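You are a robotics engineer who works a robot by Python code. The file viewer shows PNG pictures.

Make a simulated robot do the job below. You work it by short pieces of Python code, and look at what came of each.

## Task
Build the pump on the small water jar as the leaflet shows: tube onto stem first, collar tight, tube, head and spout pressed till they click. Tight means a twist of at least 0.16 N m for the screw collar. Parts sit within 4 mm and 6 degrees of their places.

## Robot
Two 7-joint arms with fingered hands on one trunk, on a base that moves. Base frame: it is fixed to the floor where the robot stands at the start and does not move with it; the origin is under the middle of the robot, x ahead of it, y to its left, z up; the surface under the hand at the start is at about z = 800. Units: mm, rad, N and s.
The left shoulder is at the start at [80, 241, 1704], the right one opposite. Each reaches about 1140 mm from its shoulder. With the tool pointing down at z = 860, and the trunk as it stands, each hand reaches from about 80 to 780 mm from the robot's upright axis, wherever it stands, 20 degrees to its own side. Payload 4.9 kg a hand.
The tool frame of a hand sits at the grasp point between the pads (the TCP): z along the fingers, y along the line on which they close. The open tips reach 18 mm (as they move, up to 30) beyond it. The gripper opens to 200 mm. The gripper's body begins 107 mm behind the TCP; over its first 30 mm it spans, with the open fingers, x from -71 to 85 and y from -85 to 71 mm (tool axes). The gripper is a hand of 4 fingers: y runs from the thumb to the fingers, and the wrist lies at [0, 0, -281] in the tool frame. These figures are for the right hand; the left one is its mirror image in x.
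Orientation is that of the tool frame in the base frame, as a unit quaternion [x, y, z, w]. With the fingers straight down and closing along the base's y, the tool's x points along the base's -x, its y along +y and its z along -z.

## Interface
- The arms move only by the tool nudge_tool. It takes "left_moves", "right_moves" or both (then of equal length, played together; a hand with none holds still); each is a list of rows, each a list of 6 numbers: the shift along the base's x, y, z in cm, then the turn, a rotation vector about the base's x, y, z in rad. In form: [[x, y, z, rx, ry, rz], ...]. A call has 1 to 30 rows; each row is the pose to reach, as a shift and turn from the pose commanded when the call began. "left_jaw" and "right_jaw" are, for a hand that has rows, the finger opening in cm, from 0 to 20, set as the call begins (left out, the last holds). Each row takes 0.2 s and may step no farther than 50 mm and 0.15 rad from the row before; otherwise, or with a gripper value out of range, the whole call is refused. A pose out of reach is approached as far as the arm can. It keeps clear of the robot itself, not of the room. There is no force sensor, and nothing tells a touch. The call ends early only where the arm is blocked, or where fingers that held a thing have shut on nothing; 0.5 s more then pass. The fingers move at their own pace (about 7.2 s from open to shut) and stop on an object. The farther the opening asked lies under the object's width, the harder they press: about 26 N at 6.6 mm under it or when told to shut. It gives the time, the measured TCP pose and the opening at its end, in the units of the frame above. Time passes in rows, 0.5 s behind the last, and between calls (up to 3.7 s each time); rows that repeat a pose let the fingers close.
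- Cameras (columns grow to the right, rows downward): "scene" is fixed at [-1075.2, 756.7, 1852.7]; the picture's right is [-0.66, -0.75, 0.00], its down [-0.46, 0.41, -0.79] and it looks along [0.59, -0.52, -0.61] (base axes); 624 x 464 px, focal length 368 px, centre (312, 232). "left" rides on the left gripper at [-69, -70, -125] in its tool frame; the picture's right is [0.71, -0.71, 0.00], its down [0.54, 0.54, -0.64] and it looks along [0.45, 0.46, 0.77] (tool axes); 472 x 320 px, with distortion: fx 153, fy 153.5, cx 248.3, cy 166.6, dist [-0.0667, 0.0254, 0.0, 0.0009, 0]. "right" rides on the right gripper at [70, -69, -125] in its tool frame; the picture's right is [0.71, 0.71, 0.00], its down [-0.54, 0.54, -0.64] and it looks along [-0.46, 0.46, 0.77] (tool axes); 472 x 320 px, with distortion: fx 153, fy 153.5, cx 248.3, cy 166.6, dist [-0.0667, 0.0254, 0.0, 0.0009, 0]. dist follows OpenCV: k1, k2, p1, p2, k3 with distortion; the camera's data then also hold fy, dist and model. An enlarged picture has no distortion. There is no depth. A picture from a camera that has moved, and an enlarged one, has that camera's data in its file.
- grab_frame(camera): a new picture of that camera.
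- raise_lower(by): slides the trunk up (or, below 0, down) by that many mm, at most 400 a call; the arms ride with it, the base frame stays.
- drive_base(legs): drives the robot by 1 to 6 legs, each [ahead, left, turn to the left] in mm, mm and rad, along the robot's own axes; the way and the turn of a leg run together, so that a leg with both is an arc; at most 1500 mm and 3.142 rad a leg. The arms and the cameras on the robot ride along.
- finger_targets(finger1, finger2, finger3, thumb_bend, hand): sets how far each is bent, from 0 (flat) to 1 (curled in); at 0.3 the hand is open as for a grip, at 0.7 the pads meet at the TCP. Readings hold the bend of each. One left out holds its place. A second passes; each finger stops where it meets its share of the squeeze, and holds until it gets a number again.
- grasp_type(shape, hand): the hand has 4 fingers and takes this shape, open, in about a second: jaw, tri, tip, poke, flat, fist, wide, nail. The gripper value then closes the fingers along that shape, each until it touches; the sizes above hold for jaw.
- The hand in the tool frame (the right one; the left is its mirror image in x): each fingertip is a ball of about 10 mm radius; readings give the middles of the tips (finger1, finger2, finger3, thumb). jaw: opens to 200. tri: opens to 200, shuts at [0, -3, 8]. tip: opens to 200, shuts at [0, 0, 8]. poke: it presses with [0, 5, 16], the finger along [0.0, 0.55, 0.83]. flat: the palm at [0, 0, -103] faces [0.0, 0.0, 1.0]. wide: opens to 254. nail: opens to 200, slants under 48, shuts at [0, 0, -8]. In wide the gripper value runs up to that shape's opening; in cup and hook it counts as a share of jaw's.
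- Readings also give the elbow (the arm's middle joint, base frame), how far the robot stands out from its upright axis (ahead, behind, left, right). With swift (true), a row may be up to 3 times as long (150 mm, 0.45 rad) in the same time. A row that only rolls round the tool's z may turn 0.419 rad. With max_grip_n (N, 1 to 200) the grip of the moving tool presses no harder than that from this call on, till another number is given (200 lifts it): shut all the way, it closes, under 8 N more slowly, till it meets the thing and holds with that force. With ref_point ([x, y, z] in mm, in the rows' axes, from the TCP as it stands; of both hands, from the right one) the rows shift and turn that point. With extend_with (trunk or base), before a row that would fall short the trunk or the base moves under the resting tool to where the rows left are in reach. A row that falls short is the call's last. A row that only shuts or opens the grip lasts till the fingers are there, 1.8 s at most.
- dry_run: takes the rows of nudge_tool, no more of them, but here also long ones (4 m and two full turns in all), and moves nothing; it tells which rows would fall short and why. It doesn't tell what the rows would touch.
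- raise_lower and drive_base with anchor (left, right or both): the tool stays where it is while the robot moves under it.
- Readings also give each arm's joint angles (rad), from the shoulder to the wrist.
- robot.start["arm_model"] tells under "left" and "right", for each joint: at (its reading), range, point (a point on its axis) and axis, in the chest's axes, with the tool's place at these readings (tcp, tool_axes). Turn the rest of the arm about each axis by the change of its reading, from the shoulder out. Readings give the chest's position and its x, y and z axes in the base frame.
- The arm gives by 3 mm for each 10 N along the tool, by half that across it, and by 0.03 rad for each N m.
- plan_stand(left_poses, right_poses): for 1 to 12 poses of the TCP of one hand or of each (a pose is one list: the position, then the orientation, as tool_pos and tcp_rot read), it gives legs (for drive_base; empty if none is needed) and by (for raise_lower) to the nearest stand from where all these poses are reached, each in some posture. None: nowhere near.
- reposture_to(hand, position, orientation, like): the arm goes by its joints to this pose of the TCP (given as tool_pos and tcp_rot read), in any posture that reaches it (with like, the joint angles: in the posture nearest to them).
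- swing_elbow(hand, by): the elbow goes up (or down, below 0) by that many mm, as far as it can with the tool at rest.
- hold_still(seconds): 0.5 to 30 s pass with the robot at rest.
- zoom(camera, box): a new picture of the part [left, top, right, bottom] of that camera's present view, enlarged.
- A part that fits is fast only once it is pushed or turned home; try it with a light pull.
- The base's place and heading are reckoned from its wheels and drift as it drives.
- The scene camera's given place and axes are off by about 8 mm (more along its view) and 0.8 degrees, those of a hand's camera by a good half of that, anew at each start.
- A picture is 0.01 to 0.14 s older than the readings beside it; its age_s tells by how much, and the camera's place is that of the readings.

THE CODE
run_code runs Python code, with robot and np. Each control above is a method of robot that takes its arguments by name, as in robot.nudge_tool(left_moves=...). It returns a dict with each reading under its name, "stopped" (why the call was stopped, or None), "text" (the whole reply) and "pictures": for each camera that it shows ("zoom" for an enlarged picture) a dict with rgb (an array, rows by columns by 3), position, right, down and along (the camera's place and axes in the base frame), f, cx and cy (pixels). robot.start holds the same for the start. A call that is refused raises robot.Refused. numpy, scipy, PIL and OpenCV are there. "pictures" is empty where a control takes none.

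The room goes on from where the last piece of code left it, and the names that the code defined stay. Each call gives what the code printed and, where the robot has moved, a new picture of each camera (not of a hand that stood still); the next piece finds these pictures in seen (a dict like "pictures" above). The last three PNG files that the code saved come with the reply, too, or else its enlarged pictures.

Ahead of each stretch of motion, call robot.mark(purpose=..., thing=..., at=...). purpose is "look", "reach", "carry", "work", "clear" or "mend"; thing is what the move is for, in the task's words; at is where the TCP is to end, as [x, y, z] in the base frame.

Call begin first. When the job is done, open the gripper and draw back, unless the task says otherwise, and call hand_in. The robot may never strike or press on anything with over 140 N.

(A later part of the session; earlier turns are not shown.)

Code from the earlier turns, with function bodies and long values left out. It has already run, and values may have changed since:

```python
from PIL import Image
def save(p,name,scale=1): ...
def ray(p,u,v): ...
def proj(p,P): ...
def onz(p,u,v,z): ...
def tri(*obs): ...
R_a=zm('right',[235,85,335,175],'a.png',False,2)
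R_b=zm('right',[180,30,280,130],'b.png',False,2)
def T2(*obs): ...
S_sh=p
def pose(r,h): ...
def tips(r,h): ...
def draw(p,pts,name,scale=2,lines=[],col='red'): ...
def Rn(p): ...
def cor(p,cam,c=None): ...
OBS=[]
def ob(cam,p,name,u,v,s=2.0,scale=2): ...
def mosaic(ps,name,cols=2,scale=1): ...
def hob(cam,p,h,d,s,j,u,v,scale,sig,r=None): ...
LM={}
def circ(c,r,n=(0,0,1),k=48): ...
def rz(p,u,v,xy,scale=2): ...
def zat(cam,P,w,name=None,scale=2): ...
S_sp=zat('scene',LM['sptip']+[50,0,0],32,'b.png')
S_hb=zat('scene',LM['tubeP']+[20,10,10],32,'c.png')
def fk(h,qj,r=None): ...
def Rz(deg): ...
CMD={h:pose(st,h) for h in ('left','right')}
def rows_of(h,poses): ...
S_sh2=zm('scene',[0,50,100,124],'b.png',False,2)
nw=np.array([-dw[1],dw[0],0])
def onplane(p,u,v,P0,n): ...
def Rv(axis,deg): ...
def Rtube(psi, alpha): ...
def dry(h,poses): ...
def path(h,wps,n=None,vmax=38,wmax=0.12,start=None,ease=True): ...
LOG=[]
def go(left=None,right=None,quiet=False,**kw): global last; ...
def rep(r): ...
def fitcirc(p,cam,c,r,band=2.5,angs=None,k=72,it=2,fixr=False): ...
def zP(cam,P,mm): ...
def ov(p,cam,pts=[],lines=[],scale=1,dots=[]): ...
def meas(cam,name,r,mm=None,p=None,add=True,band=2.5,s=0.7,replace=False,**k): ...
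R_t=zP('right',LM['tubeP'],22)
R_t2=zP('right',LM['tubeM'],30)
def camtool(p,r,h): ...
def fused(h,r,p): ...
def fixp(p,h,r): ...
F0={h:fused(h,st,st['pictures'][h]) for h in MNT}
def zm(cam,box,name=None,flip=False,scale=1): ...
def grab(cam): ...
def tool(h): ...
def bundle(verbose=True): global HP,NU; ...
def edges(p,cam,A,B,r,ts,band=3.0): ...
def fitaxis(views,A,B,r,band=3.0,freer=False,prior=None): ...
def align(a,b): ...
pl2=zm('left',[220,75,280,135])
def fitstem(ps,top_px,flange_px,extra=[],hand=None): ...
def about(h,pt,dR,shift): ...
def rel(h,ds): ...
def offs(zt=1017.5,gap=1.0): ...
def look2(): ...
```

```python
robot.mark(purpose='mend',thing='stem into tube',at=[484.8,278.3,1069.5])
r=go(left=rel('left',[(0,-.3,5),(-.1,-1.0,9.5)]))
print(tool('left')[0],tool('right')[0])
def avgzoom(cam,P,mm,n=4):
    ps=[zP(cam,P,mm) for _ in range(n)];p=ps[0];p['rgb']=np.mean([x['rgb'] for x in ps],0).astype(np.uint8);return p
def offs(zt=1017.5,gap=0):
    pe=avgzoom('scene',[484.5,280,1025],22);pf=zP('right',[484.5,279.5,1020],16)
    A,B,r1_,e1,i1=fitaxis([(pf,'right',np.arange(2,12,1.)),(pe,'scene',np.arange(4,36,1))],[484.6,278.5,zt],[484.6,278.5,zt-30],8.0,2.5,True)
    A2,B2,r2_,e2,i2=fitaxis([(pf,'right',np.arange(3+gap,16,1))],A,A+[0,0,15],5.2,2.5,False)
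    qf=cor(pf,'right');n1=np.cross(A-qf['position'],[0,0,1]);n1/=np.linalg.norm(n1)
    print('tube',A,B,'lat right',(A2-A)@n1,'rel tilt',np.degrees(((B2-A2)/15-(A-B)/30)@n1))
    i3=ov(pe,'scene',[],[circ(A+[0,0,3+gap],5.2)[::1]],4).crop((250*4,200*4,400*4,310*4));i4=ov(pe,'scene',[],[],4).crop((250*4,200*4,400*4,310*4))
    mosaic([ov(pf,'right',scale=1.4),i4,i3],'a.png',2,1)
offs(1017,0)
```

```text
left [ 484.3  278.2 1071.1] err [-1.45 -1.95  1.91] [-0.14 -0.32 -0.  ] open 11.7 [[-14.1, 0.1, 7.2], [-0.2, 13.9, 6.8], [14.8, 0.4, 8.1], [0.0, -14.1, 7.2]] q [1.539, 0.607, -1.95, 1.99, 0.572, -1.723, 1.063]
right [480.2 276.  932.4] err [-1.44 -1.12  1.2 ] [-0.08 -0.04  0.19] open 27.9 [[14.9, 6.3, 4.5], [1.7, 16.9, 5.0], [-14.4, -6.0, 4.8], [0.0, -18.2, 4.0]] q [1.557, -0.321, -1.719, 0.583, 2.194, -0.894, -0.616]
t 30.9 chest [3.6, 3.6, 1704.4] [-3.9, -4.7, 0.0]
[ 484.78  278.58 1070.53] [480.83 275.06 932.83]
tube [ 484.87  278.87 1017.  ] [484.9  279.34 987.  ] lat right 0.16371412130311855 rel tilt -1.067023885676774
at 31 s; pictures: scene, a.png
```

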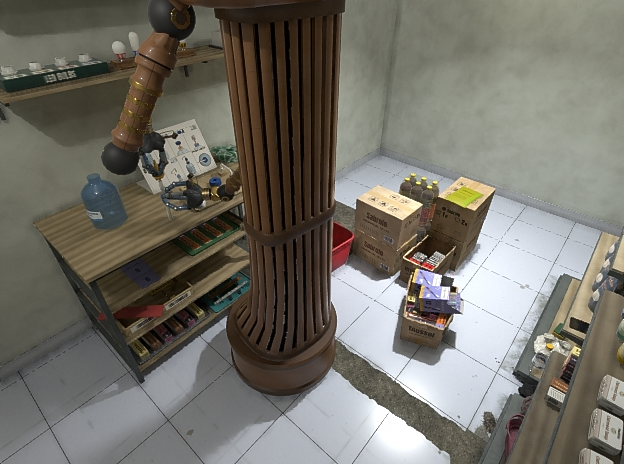

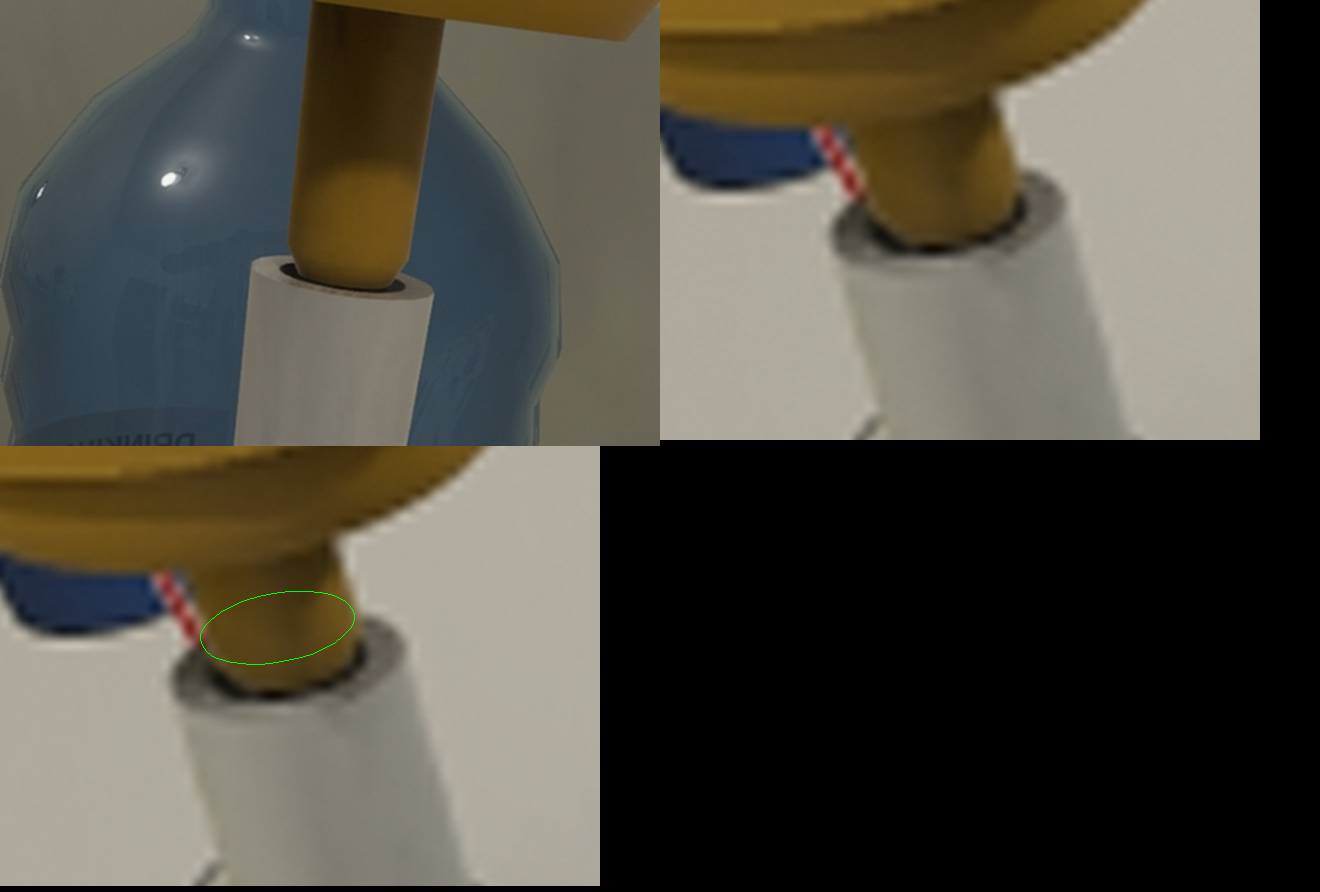

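```python
robot.mark(purpose='work',thing='stem into tube',at=[484.8,278.5,1050])
r=go(left=rel('left',[(-.1,.15,-1),(-.15,.25,-2),(-.2,.3,-3),(-.2,.3,-4.5)]))
print(tool('left')[0],tool('right')[0])
offs(1016,0)
```

```text
left [ 485.3  279.5 1067.5] err [-0.25 -0.95  2.81] [-0.04 -0.37 -0.01] open 11.7 [[-14.1, 0.1, 7.2], [-0.2, 13.9, 6.8], [14.8, 0.4, 8.1], [0.0, -14.1, 7.2]] q [1.541, 0.607, -1.953, 1.986, 0.571, -1.717, 1.061]
right [481.1 274.3 930.3] err [-0.54 -2.82 -0.9 ] [-0.29  0.03  0.26] open 27.9 [[14.9, 6.3, 4.5], [0.7, 17.6, 5.3], [-14.4, -6.0, 4.8], [0.0, -18.2, 4.0]] q [1.564, -0.321, -1.723, 0.576, 2.19, -0.894, -0.618]
t 32.2 chest [3.9, 3.5, 1704.5] [-3.9, -4.7, 0.0]
[ 485.7   279.3  1067.33] [480.96 274.24 930.79]
tube [ 485.38  278.39 1016.  ] [484.95 278.3  986.  ] lat right -0.3201340962693668 rel tilt -1.266210378100892
at 32 s; pictures: scene, a.png
```

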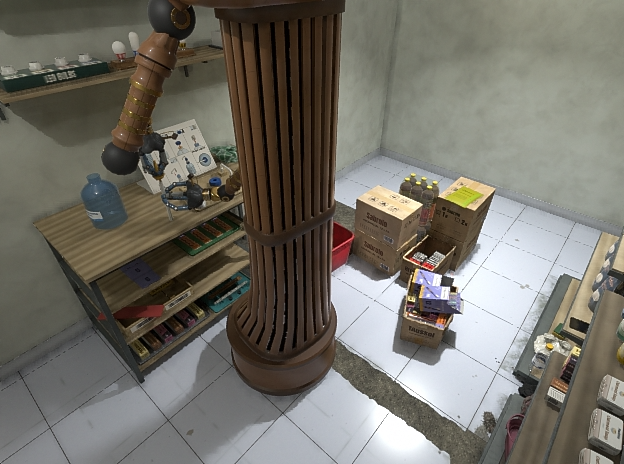

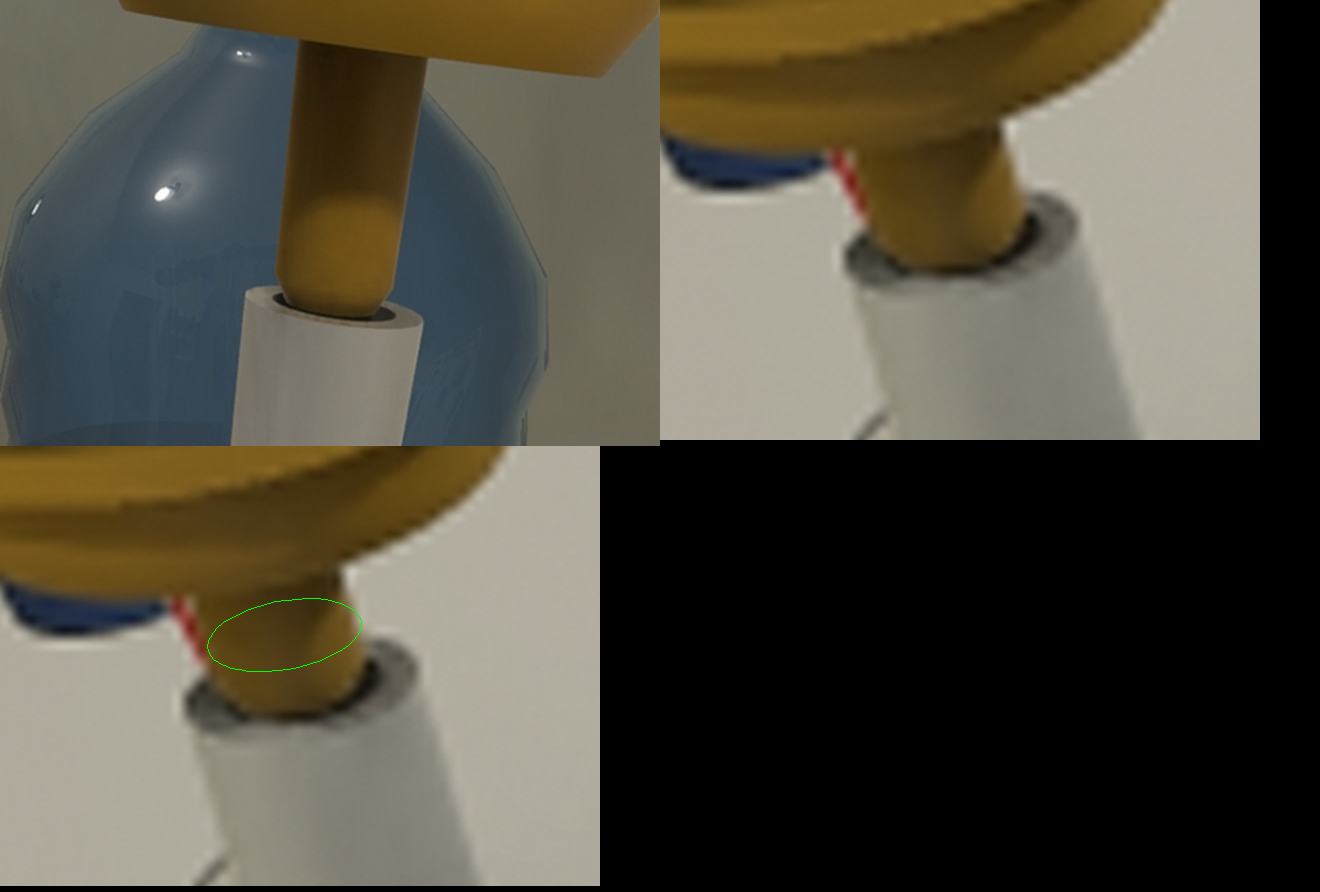

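```python
r=go(left=rel('left',[(0,-.2,-2.5),(0,-.3,-5),(0,-.3,-7),(0,-.3,-8.5),(0,-.3,-10)]))
print(tool('left')[0],tool('right')[0])
look2()
```

```text
left [ 485.3  279.2 1067.1] err [-0.25 -0.95 12.41] [-0.1  -0.47 -0.01] open 12.1 [[-14.1, 0.1, 7.2], [-1.6, 13.6, 7.5], [15.8, -0.1, 6.8], [0.0, -14.1, 7.2]] q [1.538, 0.606, -1.95, 1.981, 0.569, -1.716, 1.059]
right [481.  274.3 930.5] err [-0.64 -2.82 -0.7 ] [-0.42  0.07  0.2 ] open 27.8 [[14.7, 7.6, 3.5], [0.7, 17.6, 5.3], [-14.4, -6.0, 4.8], [0.0, -18.2, 4.0]] q [1.578, -0.325, -1.728, 0.567, 2.183, -0.897, -0.62]
t 33.8 chest [2.3, 1.8, 1704.9] [-3.9, -4.7, 0.0]
[ 485.75  278.95 1066.95] [480.88 274.14 930.91]
at 34 s; pictures: scene, a.png
```

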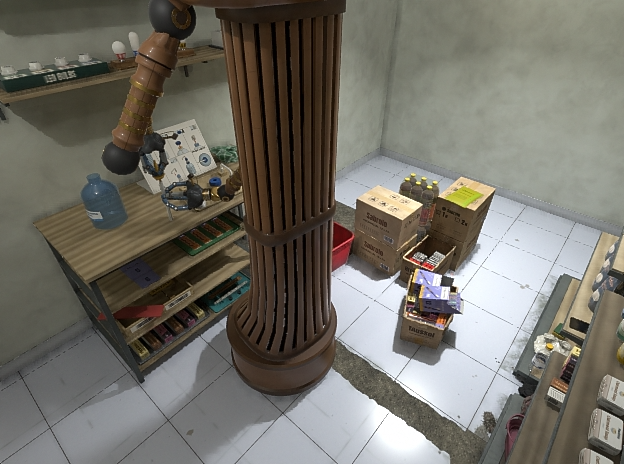

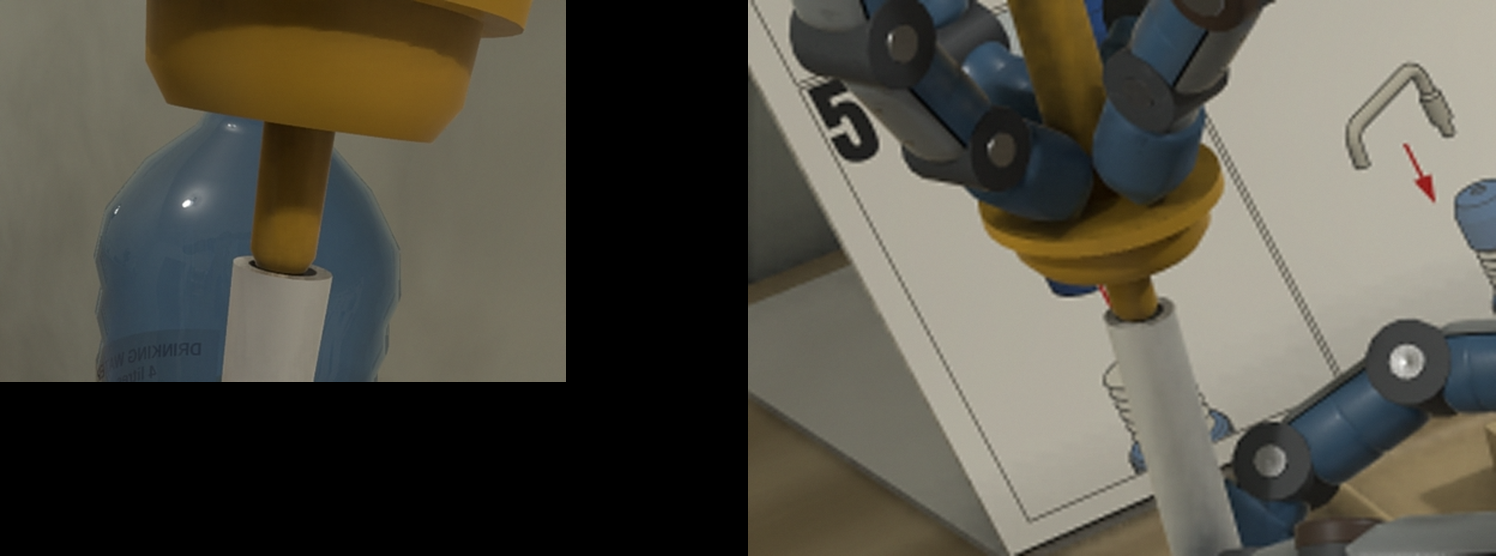

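```python
offs(1016,0)
for L in LOG[3:]: print(L['time_s'],L['chest position'],L['chest axes'][2],L['left_bend'],L['left_tool_pos'])
p=zm('right',[385,35,472,175]);save(p,'b.png',2)
p=avgzoom('scene',[485,279,810],20);save(p,'c.png',1)
```

```text
tube [ 485.31  278.15 1016.01] [485.01 278.1  985.99] lat right -0.2891595927220303 rel tilt -0.7039210987903401
19.4 [3.7, 3.4, 1703.8] [0.0023, 0.0017, 1.0] [0.69, 0.69, 0.68, 0.67] [484.2, 278.9, 1125.0]
20.9 [3.6, 3.9, 1703.6] [0.0022, 0.002, 1.0] [0.69, 0.69, 0.68, 0.67] [483.7, 279.6, 1082.3]
21.9 [3.6, 3.9, 1703.7] [0.0022, 0.002, 1.0] [0.69, 0.69, 0.68, 0.67] [484.4, 278.8, 1071.5]
23.4 [2.5, 3.5, 1704.3] [0.0017, 0.0017, 1.0] [0.69, 0.69, 0.68, 0.67] [484.9, 280.0, 1067.8]
24.4 [3.6, 4.4, 1704.3] [0.0023, 0.0019, 1.0] [0.69, 0.69, 0.68, 0.68] [484.6, 278.6, 1069.3]
25.2 [3.7, 4.5, 1704.4] [0.0023, 0.0019, 1.0] [0.69, 0.69, 0.68, 0.67] [483.6, 277.5, 1070.1]
26.6 [3.1, 4.2, 1704.5] [0.002, 0.0018, 1.0] [0.69, 0.69, 0.68, 0.67] [484.6, 277.5, 1067.9]
27.9 [3.2, 4.4, 1704.4] [0.002, 0.0019, 1.0] [0.69, 0.69, 0.68, 0.67] [484.9, 277.7, 1068.4]
28.8 [3.6, 4.6, 1704.4] [0.0023, 0.002, 1.0] [0.69, 0.69, 0.68, 0.67] [485.3, 279.3, 1069.6]
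30.1 [2.6, 2.6, 1705.1] [0.0017, 0.0016, 1.0] [0.69, 0.69, 0.68, 0.67] [485.1, 279.7, 1068.4]
30.9 [3.6, 3.6, 1704.4] [0.0021, 0.002, 1.0] [0.69, 0.69, 0.68, 0.67] [484.3, 278.2, 1071.1]
32.2 [3.9, 3.5, 1704.5] [0.0023, 0.002, 1.0] [0.69, 0.69, 0.68, 0.67] [485.3, 279.5, 1067.5]
33.8 [2.3, 1.8, 1704.9] [0.0012, 0.0014, 1.0] [0.69, 0.69, 0.68, 0.67] [485.3, 279.2, 1067.1]
at 34 s; pictures: a.png, b.png, c.png
```

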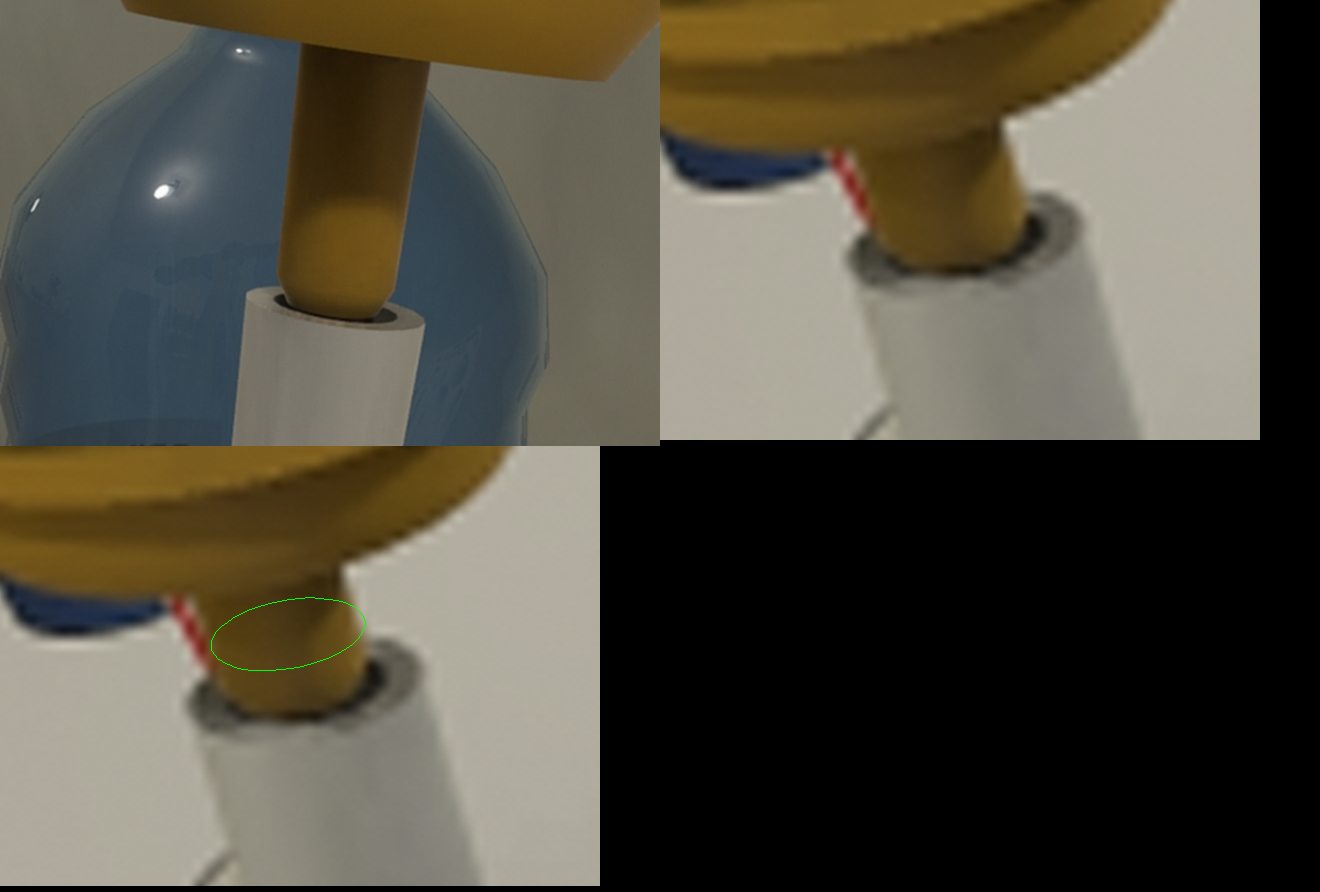

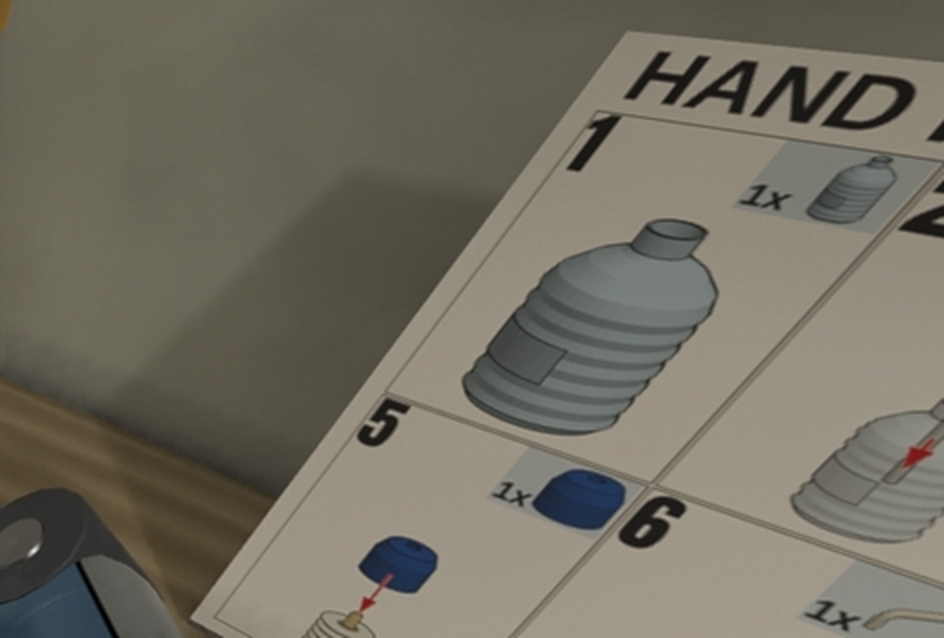

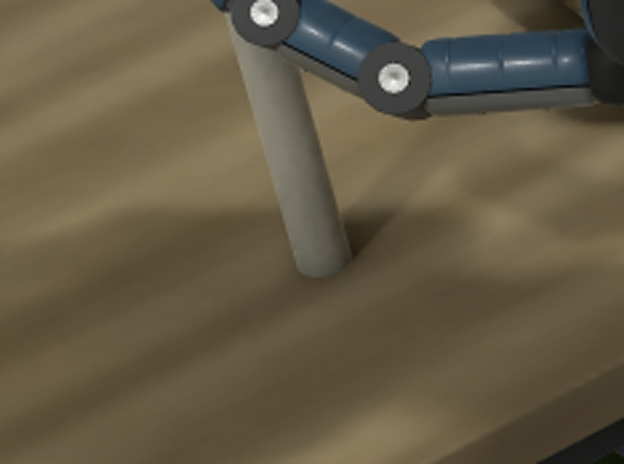

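```python
def enh(p,box,s=4,g=1.0):
    a=p['rgb'][box[1]:box[3],box[0]:box[2]].astype(float);a=(a-a.min())/(a.max()-a.min());a=(a**g*255).astype(np.uint8)
    return Image.fromarray(a).resize((a.shape[1]*s,a.shape[0]*s),Image.BICUBIC)
mosaic([enh(pl2,(175,155,275,255),5,.7),enh(R_t,(200,160,300,260),5,.7),enh(R_b,(260,10,360,110),5),enh(S_hb,(340,220,440,320),5,.7)],'a.png')
mosaic([enh(S_sp,(460,380,560,464),5),enh(R_t2,(200,120,300,220),5),enh(R_a,(250,35,350,135),5)],'b.png')
import os,glob
print(sorted(glob.glob('*'))[:40])
```

```text
['a.png', 'b.png', 'c.png', 'now.json', 'pics', 'printed.txt']
at 34 s; pictures: a.png, b.png
```

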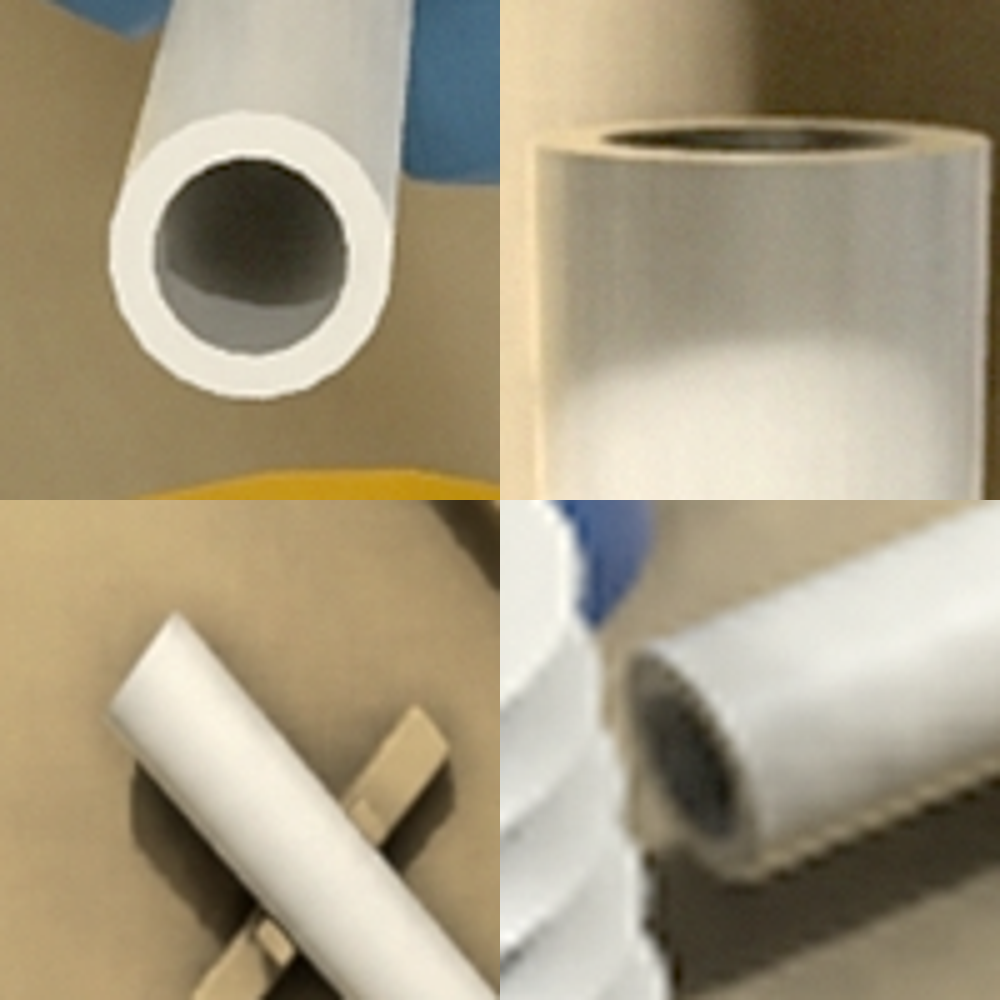

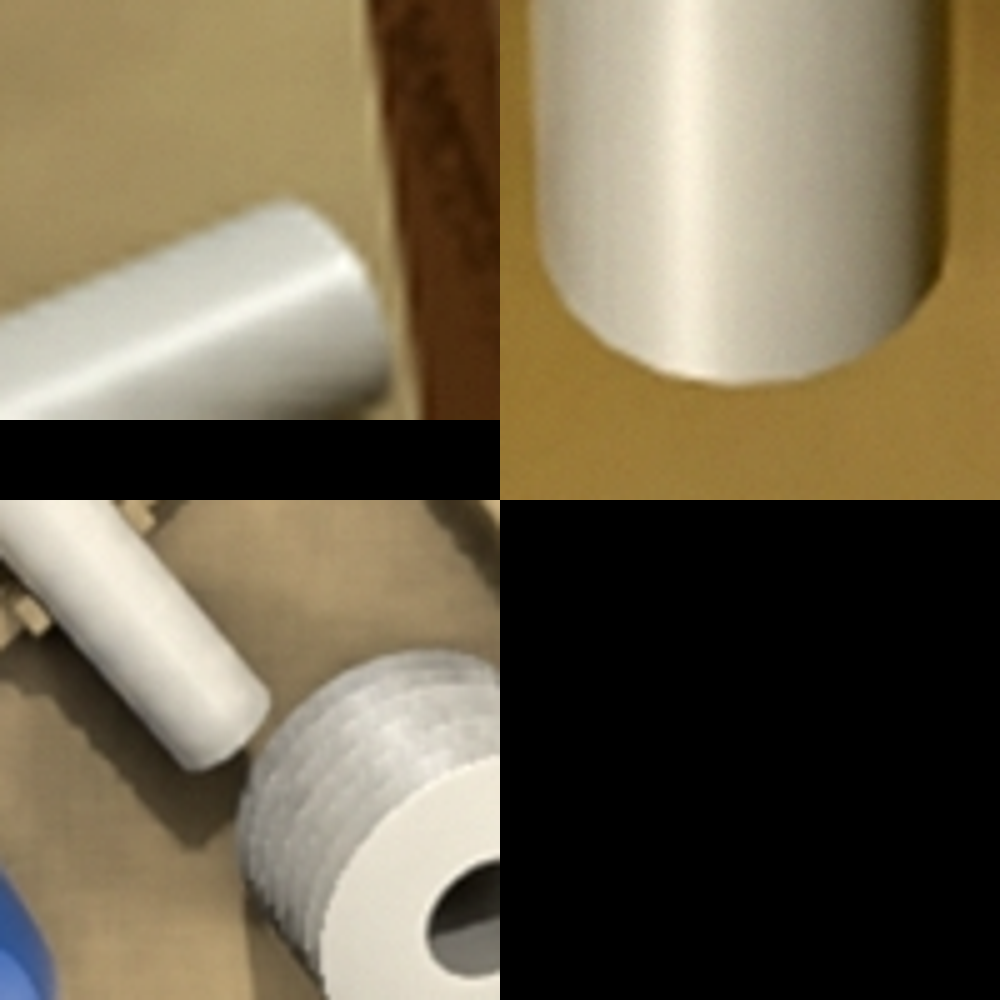

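```python
tp,tR=tool('right')
A=np.array([485.0,278.3,1015.7]);B=np.array([484.,279.,800.1])
TA=tR.inv().apply(A-tp);TB=tR.inv().apply(B-tp);print(TA,TB)
p0,R0=CMD['right'];RF=R0*Rz(180);dR=align(RF.apply(TB-TA),[0,0,1]);RF=dR*RF;print(np.degrees(dR.as_rotvec()))
pf_=np.array([485,279,1092])-RF.apply(TB)-np.array([-.6,-1.8,1.5]);print(pf_)
PR=[(p0,R0)]+path('right',[(p0+[0,0,25],R0*Rz(8)),(p0+[0,0,55],R0*Rz(60)),(p0+[0,0,55],R0*Rz(135)),(pf_,RF)],29)
p1,R1=CMD['left']
PL=path('left',[([p1[0],p1[1],1192],R1)],9);PL+=[PL[-1]]*21
print([round(p[2]) for p,_ in PL[:9]],[round(p[2]) for p,_ in PR[:9]],max((b[1]*a[1].inv()).magnitude() for a,b in zip(PR,PR[1:])))
print(robot.dry_run(left_moves=rows_of('left',PL),right_moves=rows_of('right',PR))['text'])
```

```text
[ 66.61 -52.71   2.84] [-102.01   81.44   10.32]
[ 2.61 -2.63  0.  ]
[482.21 276.1  959.69]
[1059, 1073, 1093, 1113, 1134, 1154, 1174, 1187, 1192] [931, 933, 940, 950, 957, 963, 969, 975, 980] 0.14418516157375239
every row is in reach
left fingertips at the last pose, as now bent (base frame): [[491.0, 266.0, 1185.0], [497.0, 284.0, 1185.0], [477.0, 292.0, 1186.0], [472.0, 272.0, 1186.0]]
right fingertips at the last pose, as now bent (base frame): [[473.0, 287.0, 954.0], [474.0, 287.0, 970.0], [494.0, 269.0, 967.0], [495.0, 269.0, 949.0]]
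at 34 s; pictures: scene
```

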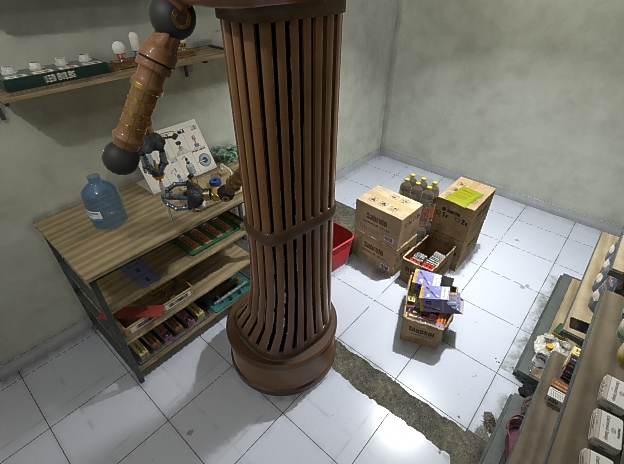

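```python
PL[0]=(PL[0][0]+[0,0,8],R1);PL[1]=(PL[1][0]+[0,0,7],R1);PL[2]=(PL[2][0]+[0,0,4],R1)
robot.mark(purpose='mend',thing='tube (other end up)',at=pf_.tolist())
r=go(left=PL,right=PR)
print(tool('left')[0],tool('right')[0])
tp,tR=tool('right');top=tp+tR.apply(TB);print(top)
pl2=zP('left',top,25);pe=avgzoom('scene',top+[0,0,20],40);pf=zP('right',top,40)
mosaic([pl2,pf],'a.png',2,1.5);save(pe,'b.png',2)
```

```text
left [ 486.   279.5 1191.2] err [ 0.45 -0.65 -0.8 ] [-0.2  -0.41 -0.  ] open 12.0 [[-14.1, 0.1, 7.2], [-0.1, 13.8, 6.1], [14.3, 0.3, 7.7], [0.0, -14.1, 7.2]] q [1.337, 0.934, -1.845, 2.192, 0.913, -1.749, 1.377]
right [482.3 274.4 960.9] err [ 0.09 -1.7   1.21] [-0.23  0.05 -0.04] open 27.8 [[15.5, 6.2, 4.1], [0.7, 17.6, 5.3], [-13.8, -6.0, 3.6], [0.0, -18.2, 4.0]] q [1.424, -0.267, -1.752, 0.686, 2.374, -0.871, 2.506]
t 40.2 chest [4.2, 3.4, 1703.8] [-3.9, -4.7, 0.0]
[ 485.78  279.55 1191.31] [482.62 274.12 960.98]
[ 486.14  279.4  1091.77]
at 40 s; pictures: scene, right, left, a.png, b.png
```

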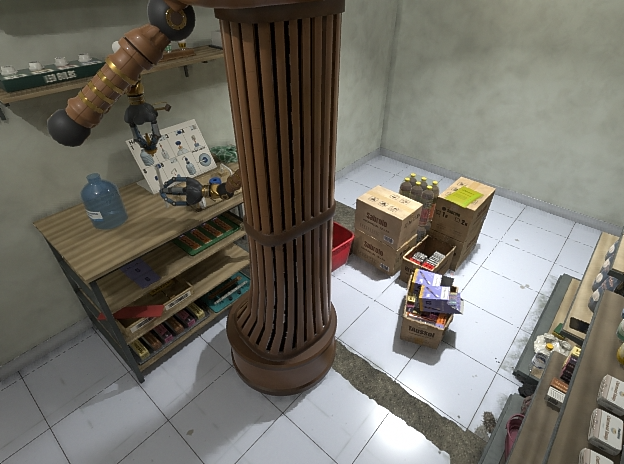

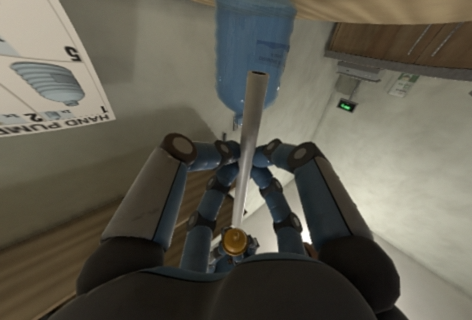

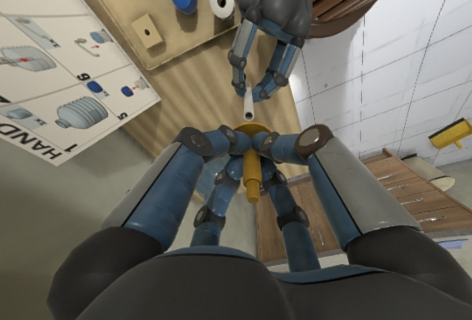

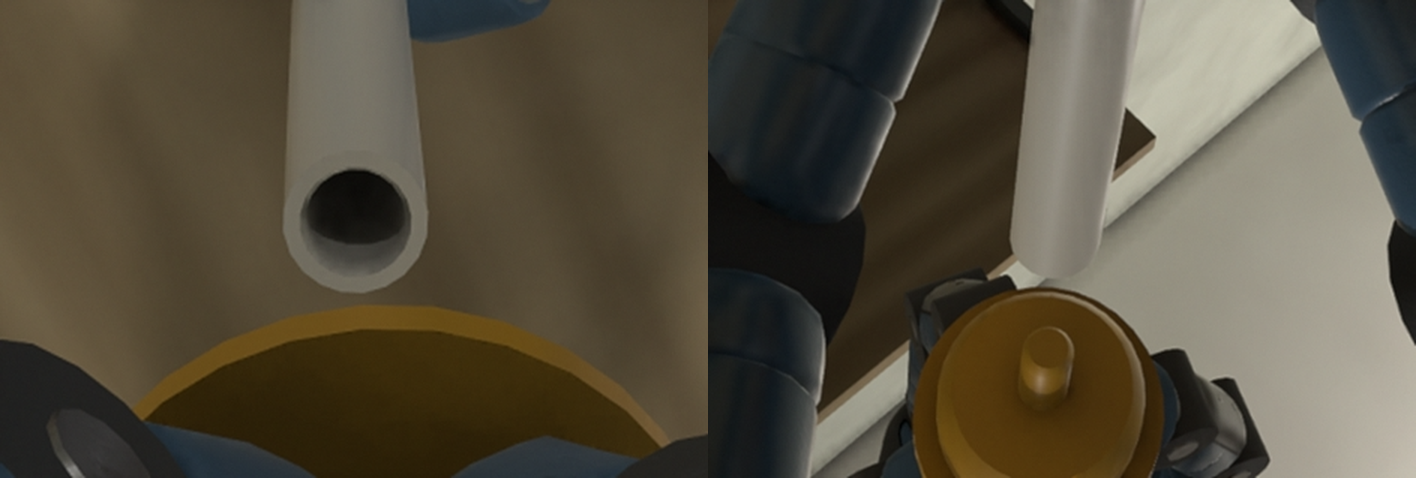

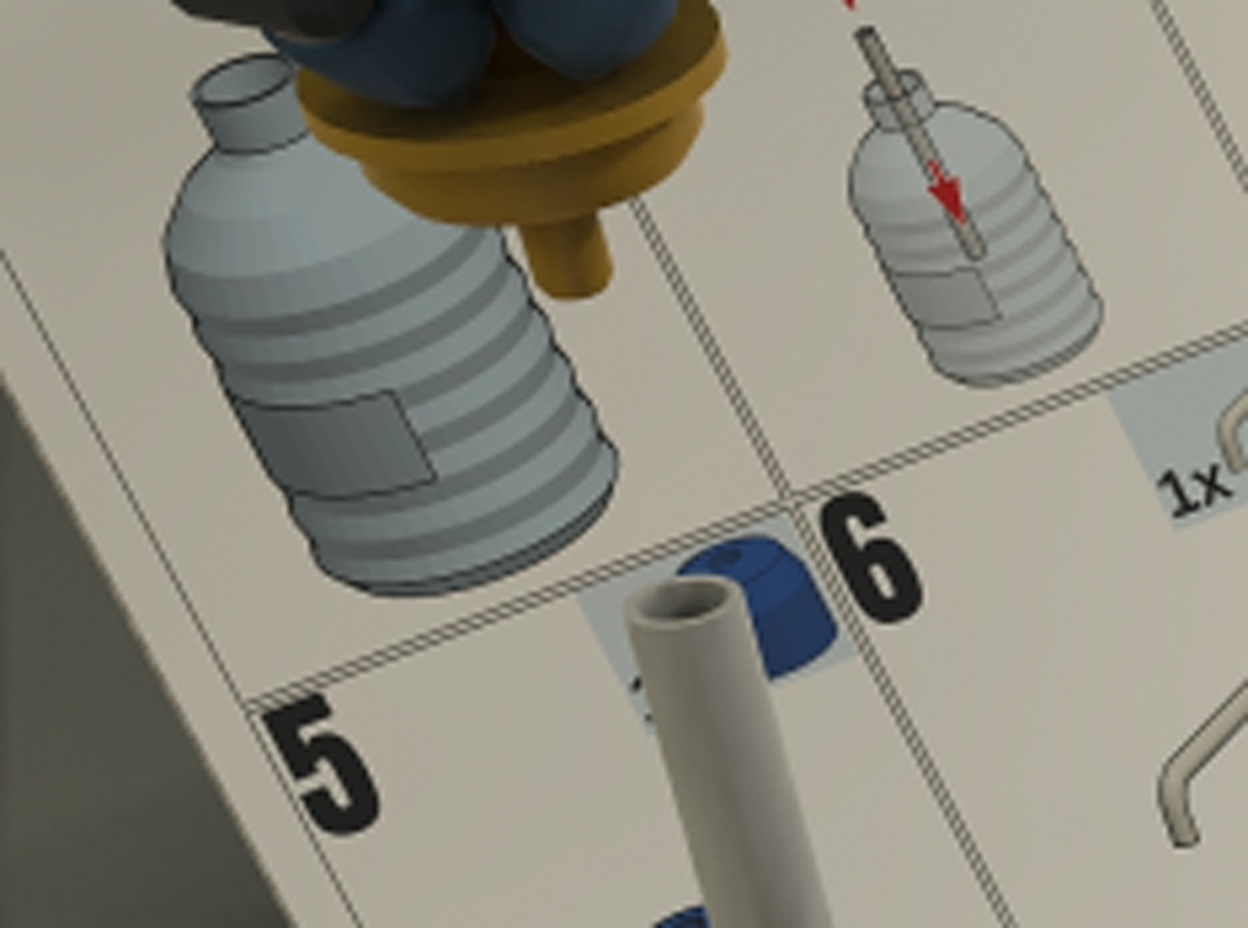

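```python
ob('left',pl2,'tt2',356,222,1.5,1.5);ob('scene',pe,'tt2',685,602,2);ob('right',pf,'tt2',1056-708,241,3,1.5)
ob('right',pf,'sp2',1050-708,346,1.5,1.5);ob('scene',pe,'sp2',577,286,3)
ob('right',pf,'shelfC',1156-708,138,2,1.5);ob('scene',S_sh2,'shelfC',52,672,2)
bundle()
qe,qf=cor(pe,'scene'),cor(pf,'right')
print('shelf edge',onz(qf,(819-708)/1.5,426/1.5,LM['shelfC'][2]))
g=grab('right');save(zm('right',[0,160,130,300]),'a.png',2)
pg=zP('right',tp+tR.apply(TA)+[0,0,25],40);pc=zP('scene',tp+[0,0,20],120)
A,B,rr,e,ims=fitaxis([(pf,'right',np.arange(4,70,3.)),(pe,'scene',np.arange(4,40,2)),(pg,'right',np.arange(170,212,3.)),(pc,'scene',np.arange(175,212,2.))],LM['tt2'],LM['tt2']-[0,0,215.6],8.0,3,True);print(A,B,rr,e)
pshelf=zm('right',[0,160,130,300])
```

```text
res right shelfC [   3.71 -226.46]
cost 425.8352933248873 258 [ 92.8   10.69 -58.37 106.73   9.92 -18.74  11.4 ]
scene [ 0.78 -8.58  6.31] [0.24 0.38 0.04] +- [3.22 4.23 1.67] [0.11 0.09 0.07]
left [-2.07  4.26  7.15] [-0.15 -0.15  0.1 ] +- [0.35 0.54 0.5 ] [0.12 0.11 0.07]
right [ 2.62 -1.87 -2.76] [ 0.24  0.14 -0.16] +- [0.36 0.54 0.51] [0.1  0.1  0.07]
bellows [489.75 111.02 854.06] [0.44 0.4  0.71]
collar [638.98 -59.13 829.41] [0.7  0.5  1.06]
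flange [687.53  99.49 839.32] [0.55 0.55 1.24]
head [569.61  72.56 843.27] [0.4  0.34 0.74]
leafBL [764.48 245.18 804.09] [2.16 1.77 2.45]
leafTL [ 911.75  264.36 1065.05] [2.54 1.05 1.54]
mouth [ 662.62  502.37 1050.84] [0.74 0.56 0.74]
shelfC [ 731.76  678.89 1393.94] [4.32 0.75 1.57]
sp2 [ 485.48  280.14 1139.24] [0.61 0.48 0.83]
sptip [ 610.25 -150.38  838.38] [1.07 0.78 1.66]
stemtop [687.68  99.87 910.65] [0.53 0.61 1.14]
tabFL [316.46 718.78 798.88] [1.82 1.33 1.72]
tb1 [478.95 287.96 813.12] [0.83 0.67 1.13]
tt1 [ 485.79  272.24 1027.46] [0.54 0.59 0.57]
tt2 [ 485.34  277.06 1091.19] [0.47 0.36 0.71]
tubeM [ 512.54 -141.5   820.73] [0.56 0.72 0.96]
tubeP [502.38  72.89 821.81] [0.45 0.4  1.33]
shelf edge [ 592.46  300.47 1393.94]
[ 486.05  277.3  1091.19] [485.59 278.53 875.59] 7.886695386823399 0.11125062707065769
at 40 s; pictures: a.png
```

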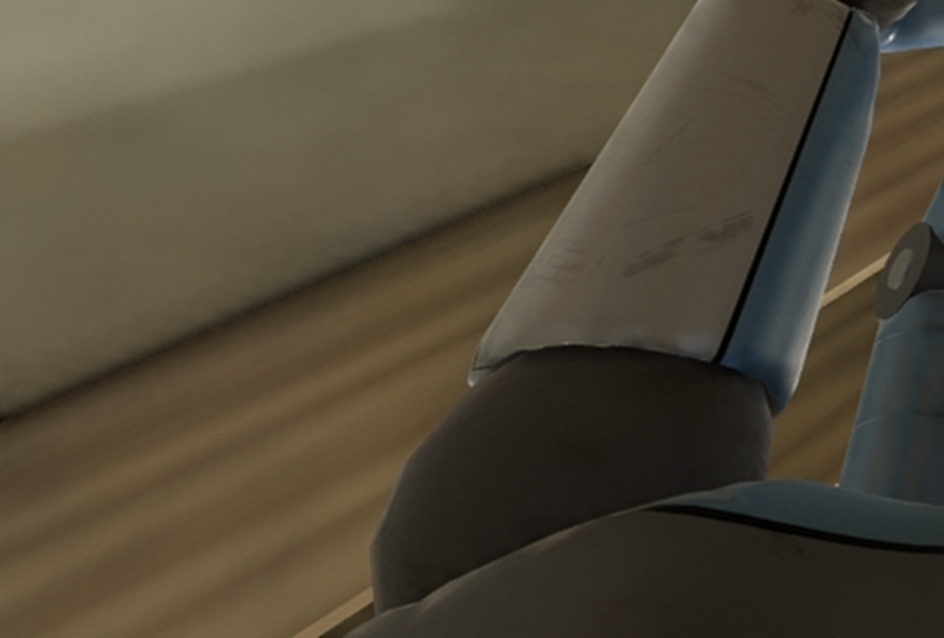

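```python
OBS[:]=[o for o in OBS if o[4]!='shelfC'];LM.pop('shelfC');bundle(False)
print({k:LM[k] for k in ('tt2','sp2','mouth','collar','head','bellows')})
q=cor(S_sh2,'scene');o,d1=ray(q,52/2,672/2);_,d2=ray(q,1240/2,421/2);n=np.cross(d1,d2)
qs=cor(pshelf,'right')
for u,v in [(823,296),(886,256),(296,634),(370,587)]:
    P=onplane(qs,u/2,v/2,o,n);print(P,'from jar axis',(P-LM['mouth'])@nw)
qf=cor(pf,'right');print('upper shelf',onplane(qf,(1156-708)/1.5,138/1.5,P,nw))
A,B,rr,e,ims=fitaxis([(pf,'right',np.arange(4,70,3.)),(pe,'scene',np.arange(4,40,2)),(pg,'right',np.arange(170,212,3.)),(pc,'scene',np.arange(175,212,2.))],LM['tt2'],LM['tt2']-[0,0,215.6],8.0,3,True);print(A,B,rr,e)
q=cor(S_sh,'scene');w0=F0['left'][0];print('wrist ball',rz(q,288,445,w0),rz(q,340,391,w0),'cuff',rz(q,343,548,w0),rz(q,424,535,w0),'body',rz(q,331,635,w0),rz(q,352,580,w0),rz(q,335,605,w0),rz(q,315,497,w0))
```

```text
{'tt2': array([ 485.36,  276.88, 1090.74]), 'sp2': array([ 485.52,  279.68, 1138.88]), 'mouth': array([ 662.51,  502.51, 1050.19]), 'collar': array([639.1 , -59.19, 829.14]), 'head': array([569.77,  72.46, 842.83]), 'bellows': array([489.93, 110.87, 853.62])}
[ 735.42  250.88 1403.98] from jar axis 42.879760769528446
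[ 728.65  304.7  1404.18] from jar axis 42.47068711785797
[ 770.52  -40.89 1403.3 ] from jar axis 43.499756068993804
[ 766.78  -11.66 1403.42] from jar axis 43.21154186200222
upper shelf [ 685.17  678.9  1762.18]
[ 486.09  277.18 1090.74] [485.37 278.43 875.14] 7.884768589226225 0.10129207158073417
wrist ball (-39.7, 1410.5) (10.0, 1445.1) cuff (-30.3, 1324.4) (31.3, 1324.0) body (-63.6, 1256.0) (-32.9, 1297.4) (-52.1, 1279.8) (-35.5, 1368.0)
at 40 s; pictures: none, as the robot has not moved
```

```python
SHELF=np.array([735.4,250.9,1404.])
tp,tR=tool('left');SPG=tR.inv().apply(LM['sp2']-tp);print(SPG)
robot.mark(purpose='carry',thing='stem onto tube',at=[485.8,276.9,1146])
r=go(left=path('left',rel('left',[(0,-2.7,-45)]),4))
print(tool('left')[0],tool('right')[0])
def offs(zt=1090.7,gap=3):
    pe=avgzoom('scene',[485.5,277,zt+6],22);pf=zP('right',[485.5,277,zt+3],26)
    A,B,r1_,e1,i1=fitaxis([(pf,'right',np.arange(2,40,2.)),(pe,'scene',np.arange(4,36,1))],[485.5,277,zt],[485.5,277,zt-30],8.0,2.5,True)
    print(A,B,r1_)
    L=[circ(A+[0,0,3+gap],5.2),circ(A+[0,0,18.7+gap],19)]
    i3=ov(pe,'scene',[],L[:1],4).crop((240*4,180*4,390*4,290*4));i4=ov(pe,'scene',[],[],4).crop((240*4,180*4,390*4,290*4))
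    mosaic([ov(pf,'right',[],L+[circ(A+[0,0,18.7+gap],5.2)],1.4),ov(pf,'right',scale=1.4),i3,i4],'a.png',2,1)
    return pe,pf,A
pe,pf,A=offs()
```

```text
[ 0.01  0.58 52.43]
left [ 483.9  276.3 1147.4] err [-1.65 -1.15  0.4 ] [-0.2  -0.41 -0.  ] open 12.0 [[-14.1, 0.1, 7.2], [-0.1, 13.8, 6.1], [14.3, 0.3, 7.7], [0.0, -14.1, 7.2]] q [1.354, 0.901, -1.918, 2.129, 0.843, -1.682, 1.349]
right [482.3 274.4 960.9] err [ 0.09 -1.7   1.21] [-0.23  0.05 -0.04] open 27.8 [[15.5, 6.2, 4.1], [0.7, 17.6, 5.3], [-13.8, -6.0, 3.6], [0.0, -18.2, 4.0]] q [1.424, -0.267, -1.752, 0.688, 2.374, -0.871, 2.506]
t 41.5 chest [4.2, 3.4, 1703.8] [-3.9, -4.7, 0.0]
[ 484.54  275.67 1147.49] [482.66 274.08 960.92]
[ 485.86  277.03 1090.7 ] [ 485.8   277.37 1060.7 ] 7.914374422657463
at 42 s; pictures: scene, left, a.png
```

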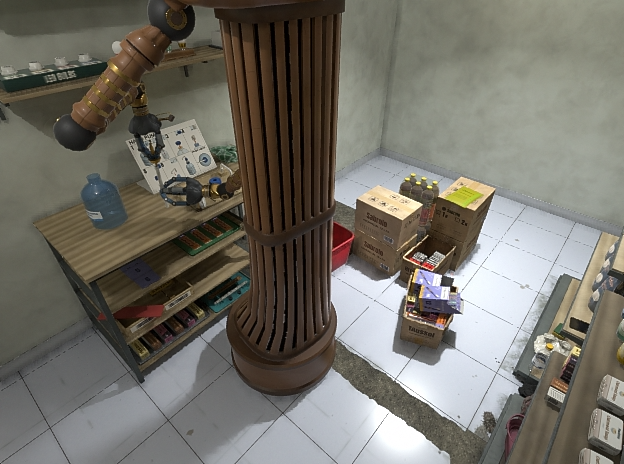

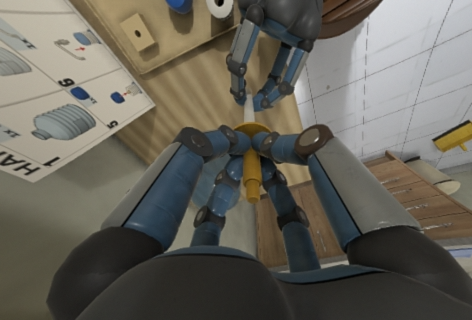

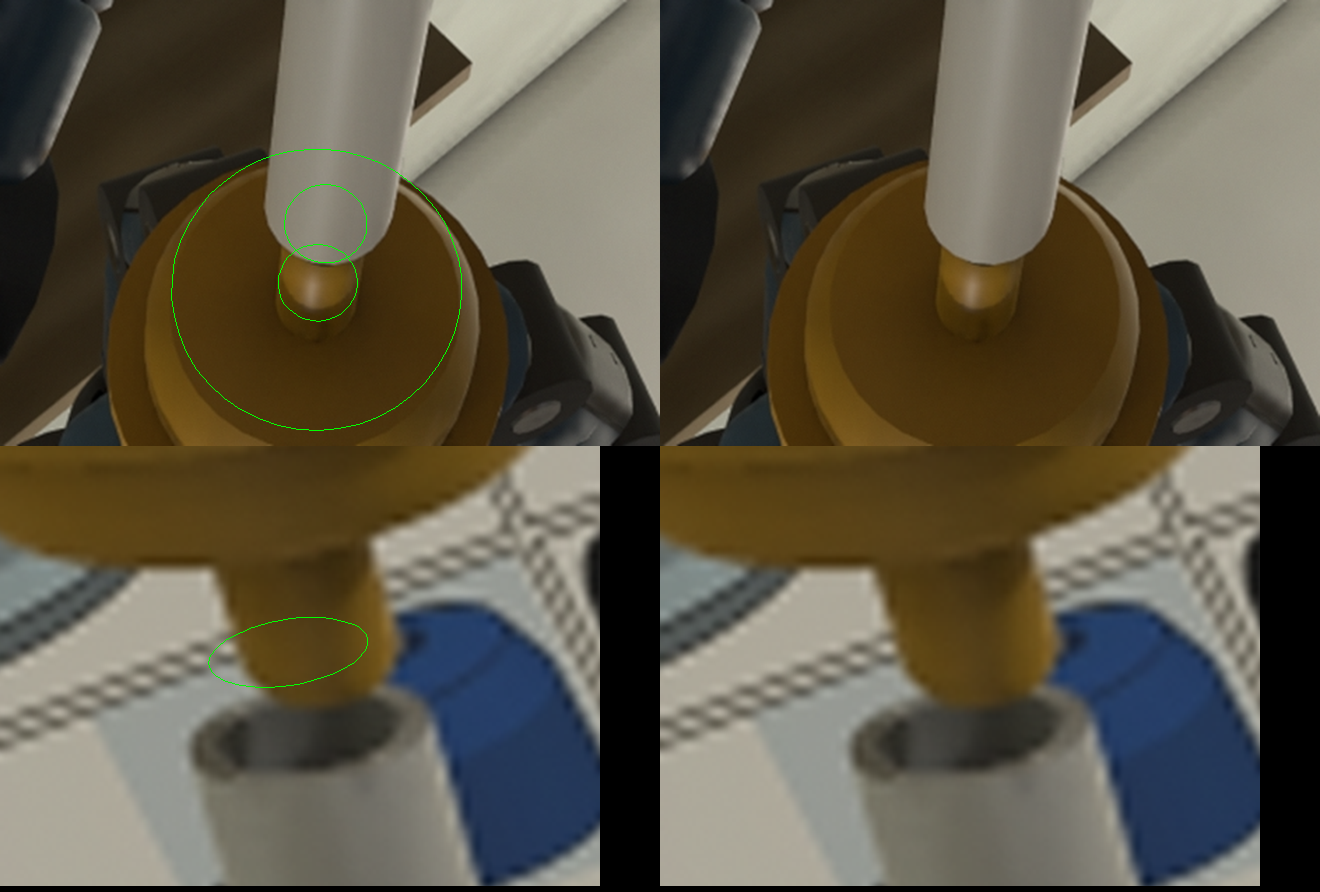

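```python
robot.mark(purpose='work',thing='stem into tube',at=[485.9,277.3,1122])
r=go(left=rel('left',[(1.4,1.7,-1),(1.4,1.7,-3),(1.4,1.7,-5),(1.4,1.7,-7),(1.4,1.7,-9.5)]))
print(tool('left')[0],tool('right')[0])
def look2():
    pe=zP('scene',[485.5,277,1095],22);pf=zP('right',[485.5,277,1090],30);pc=zP('scene',[485.5,277,1010],140);mosaic([pe,pc,pf],'a.png',2,1)
look2()
```

```text
left [ 484.9  277.8 1138.5] err [-2.05 -1.35  1.  ] [-0.14 -0.32  0.15] open 12.0 [[-14.1, 0.1, 7.2], [-0.1, 13.8, 6.1], [14.3, 0.3, 7.7], [0.0, -14.1, 7.2]] q [1.36, 0.895, -1.93, 2.112, 0.833, -1.665, 1.337]
right [482.3 274.4 960.8] err [ 0.09 -1.7   1.11] [-0.36  0.02 -0.17] open 27.8 [[15.5, 6.2, 4.1], [0.7, 17.6, 5.3], [-13.8, -6.0, 3.6], [0.0, -18.2, 4.0]] q [1.424, -0.267, -1.752, 0.688, 2.374, -0.871, 2.506]
t 43.0 chest [4.2, 3.4, 1703.8] [-3.9, -4.7, 0.0]
[ 485.98  278.15 1138.26] [482.7  274.1  960.82]
at 43 s; pictures: scene, left, a.png
```

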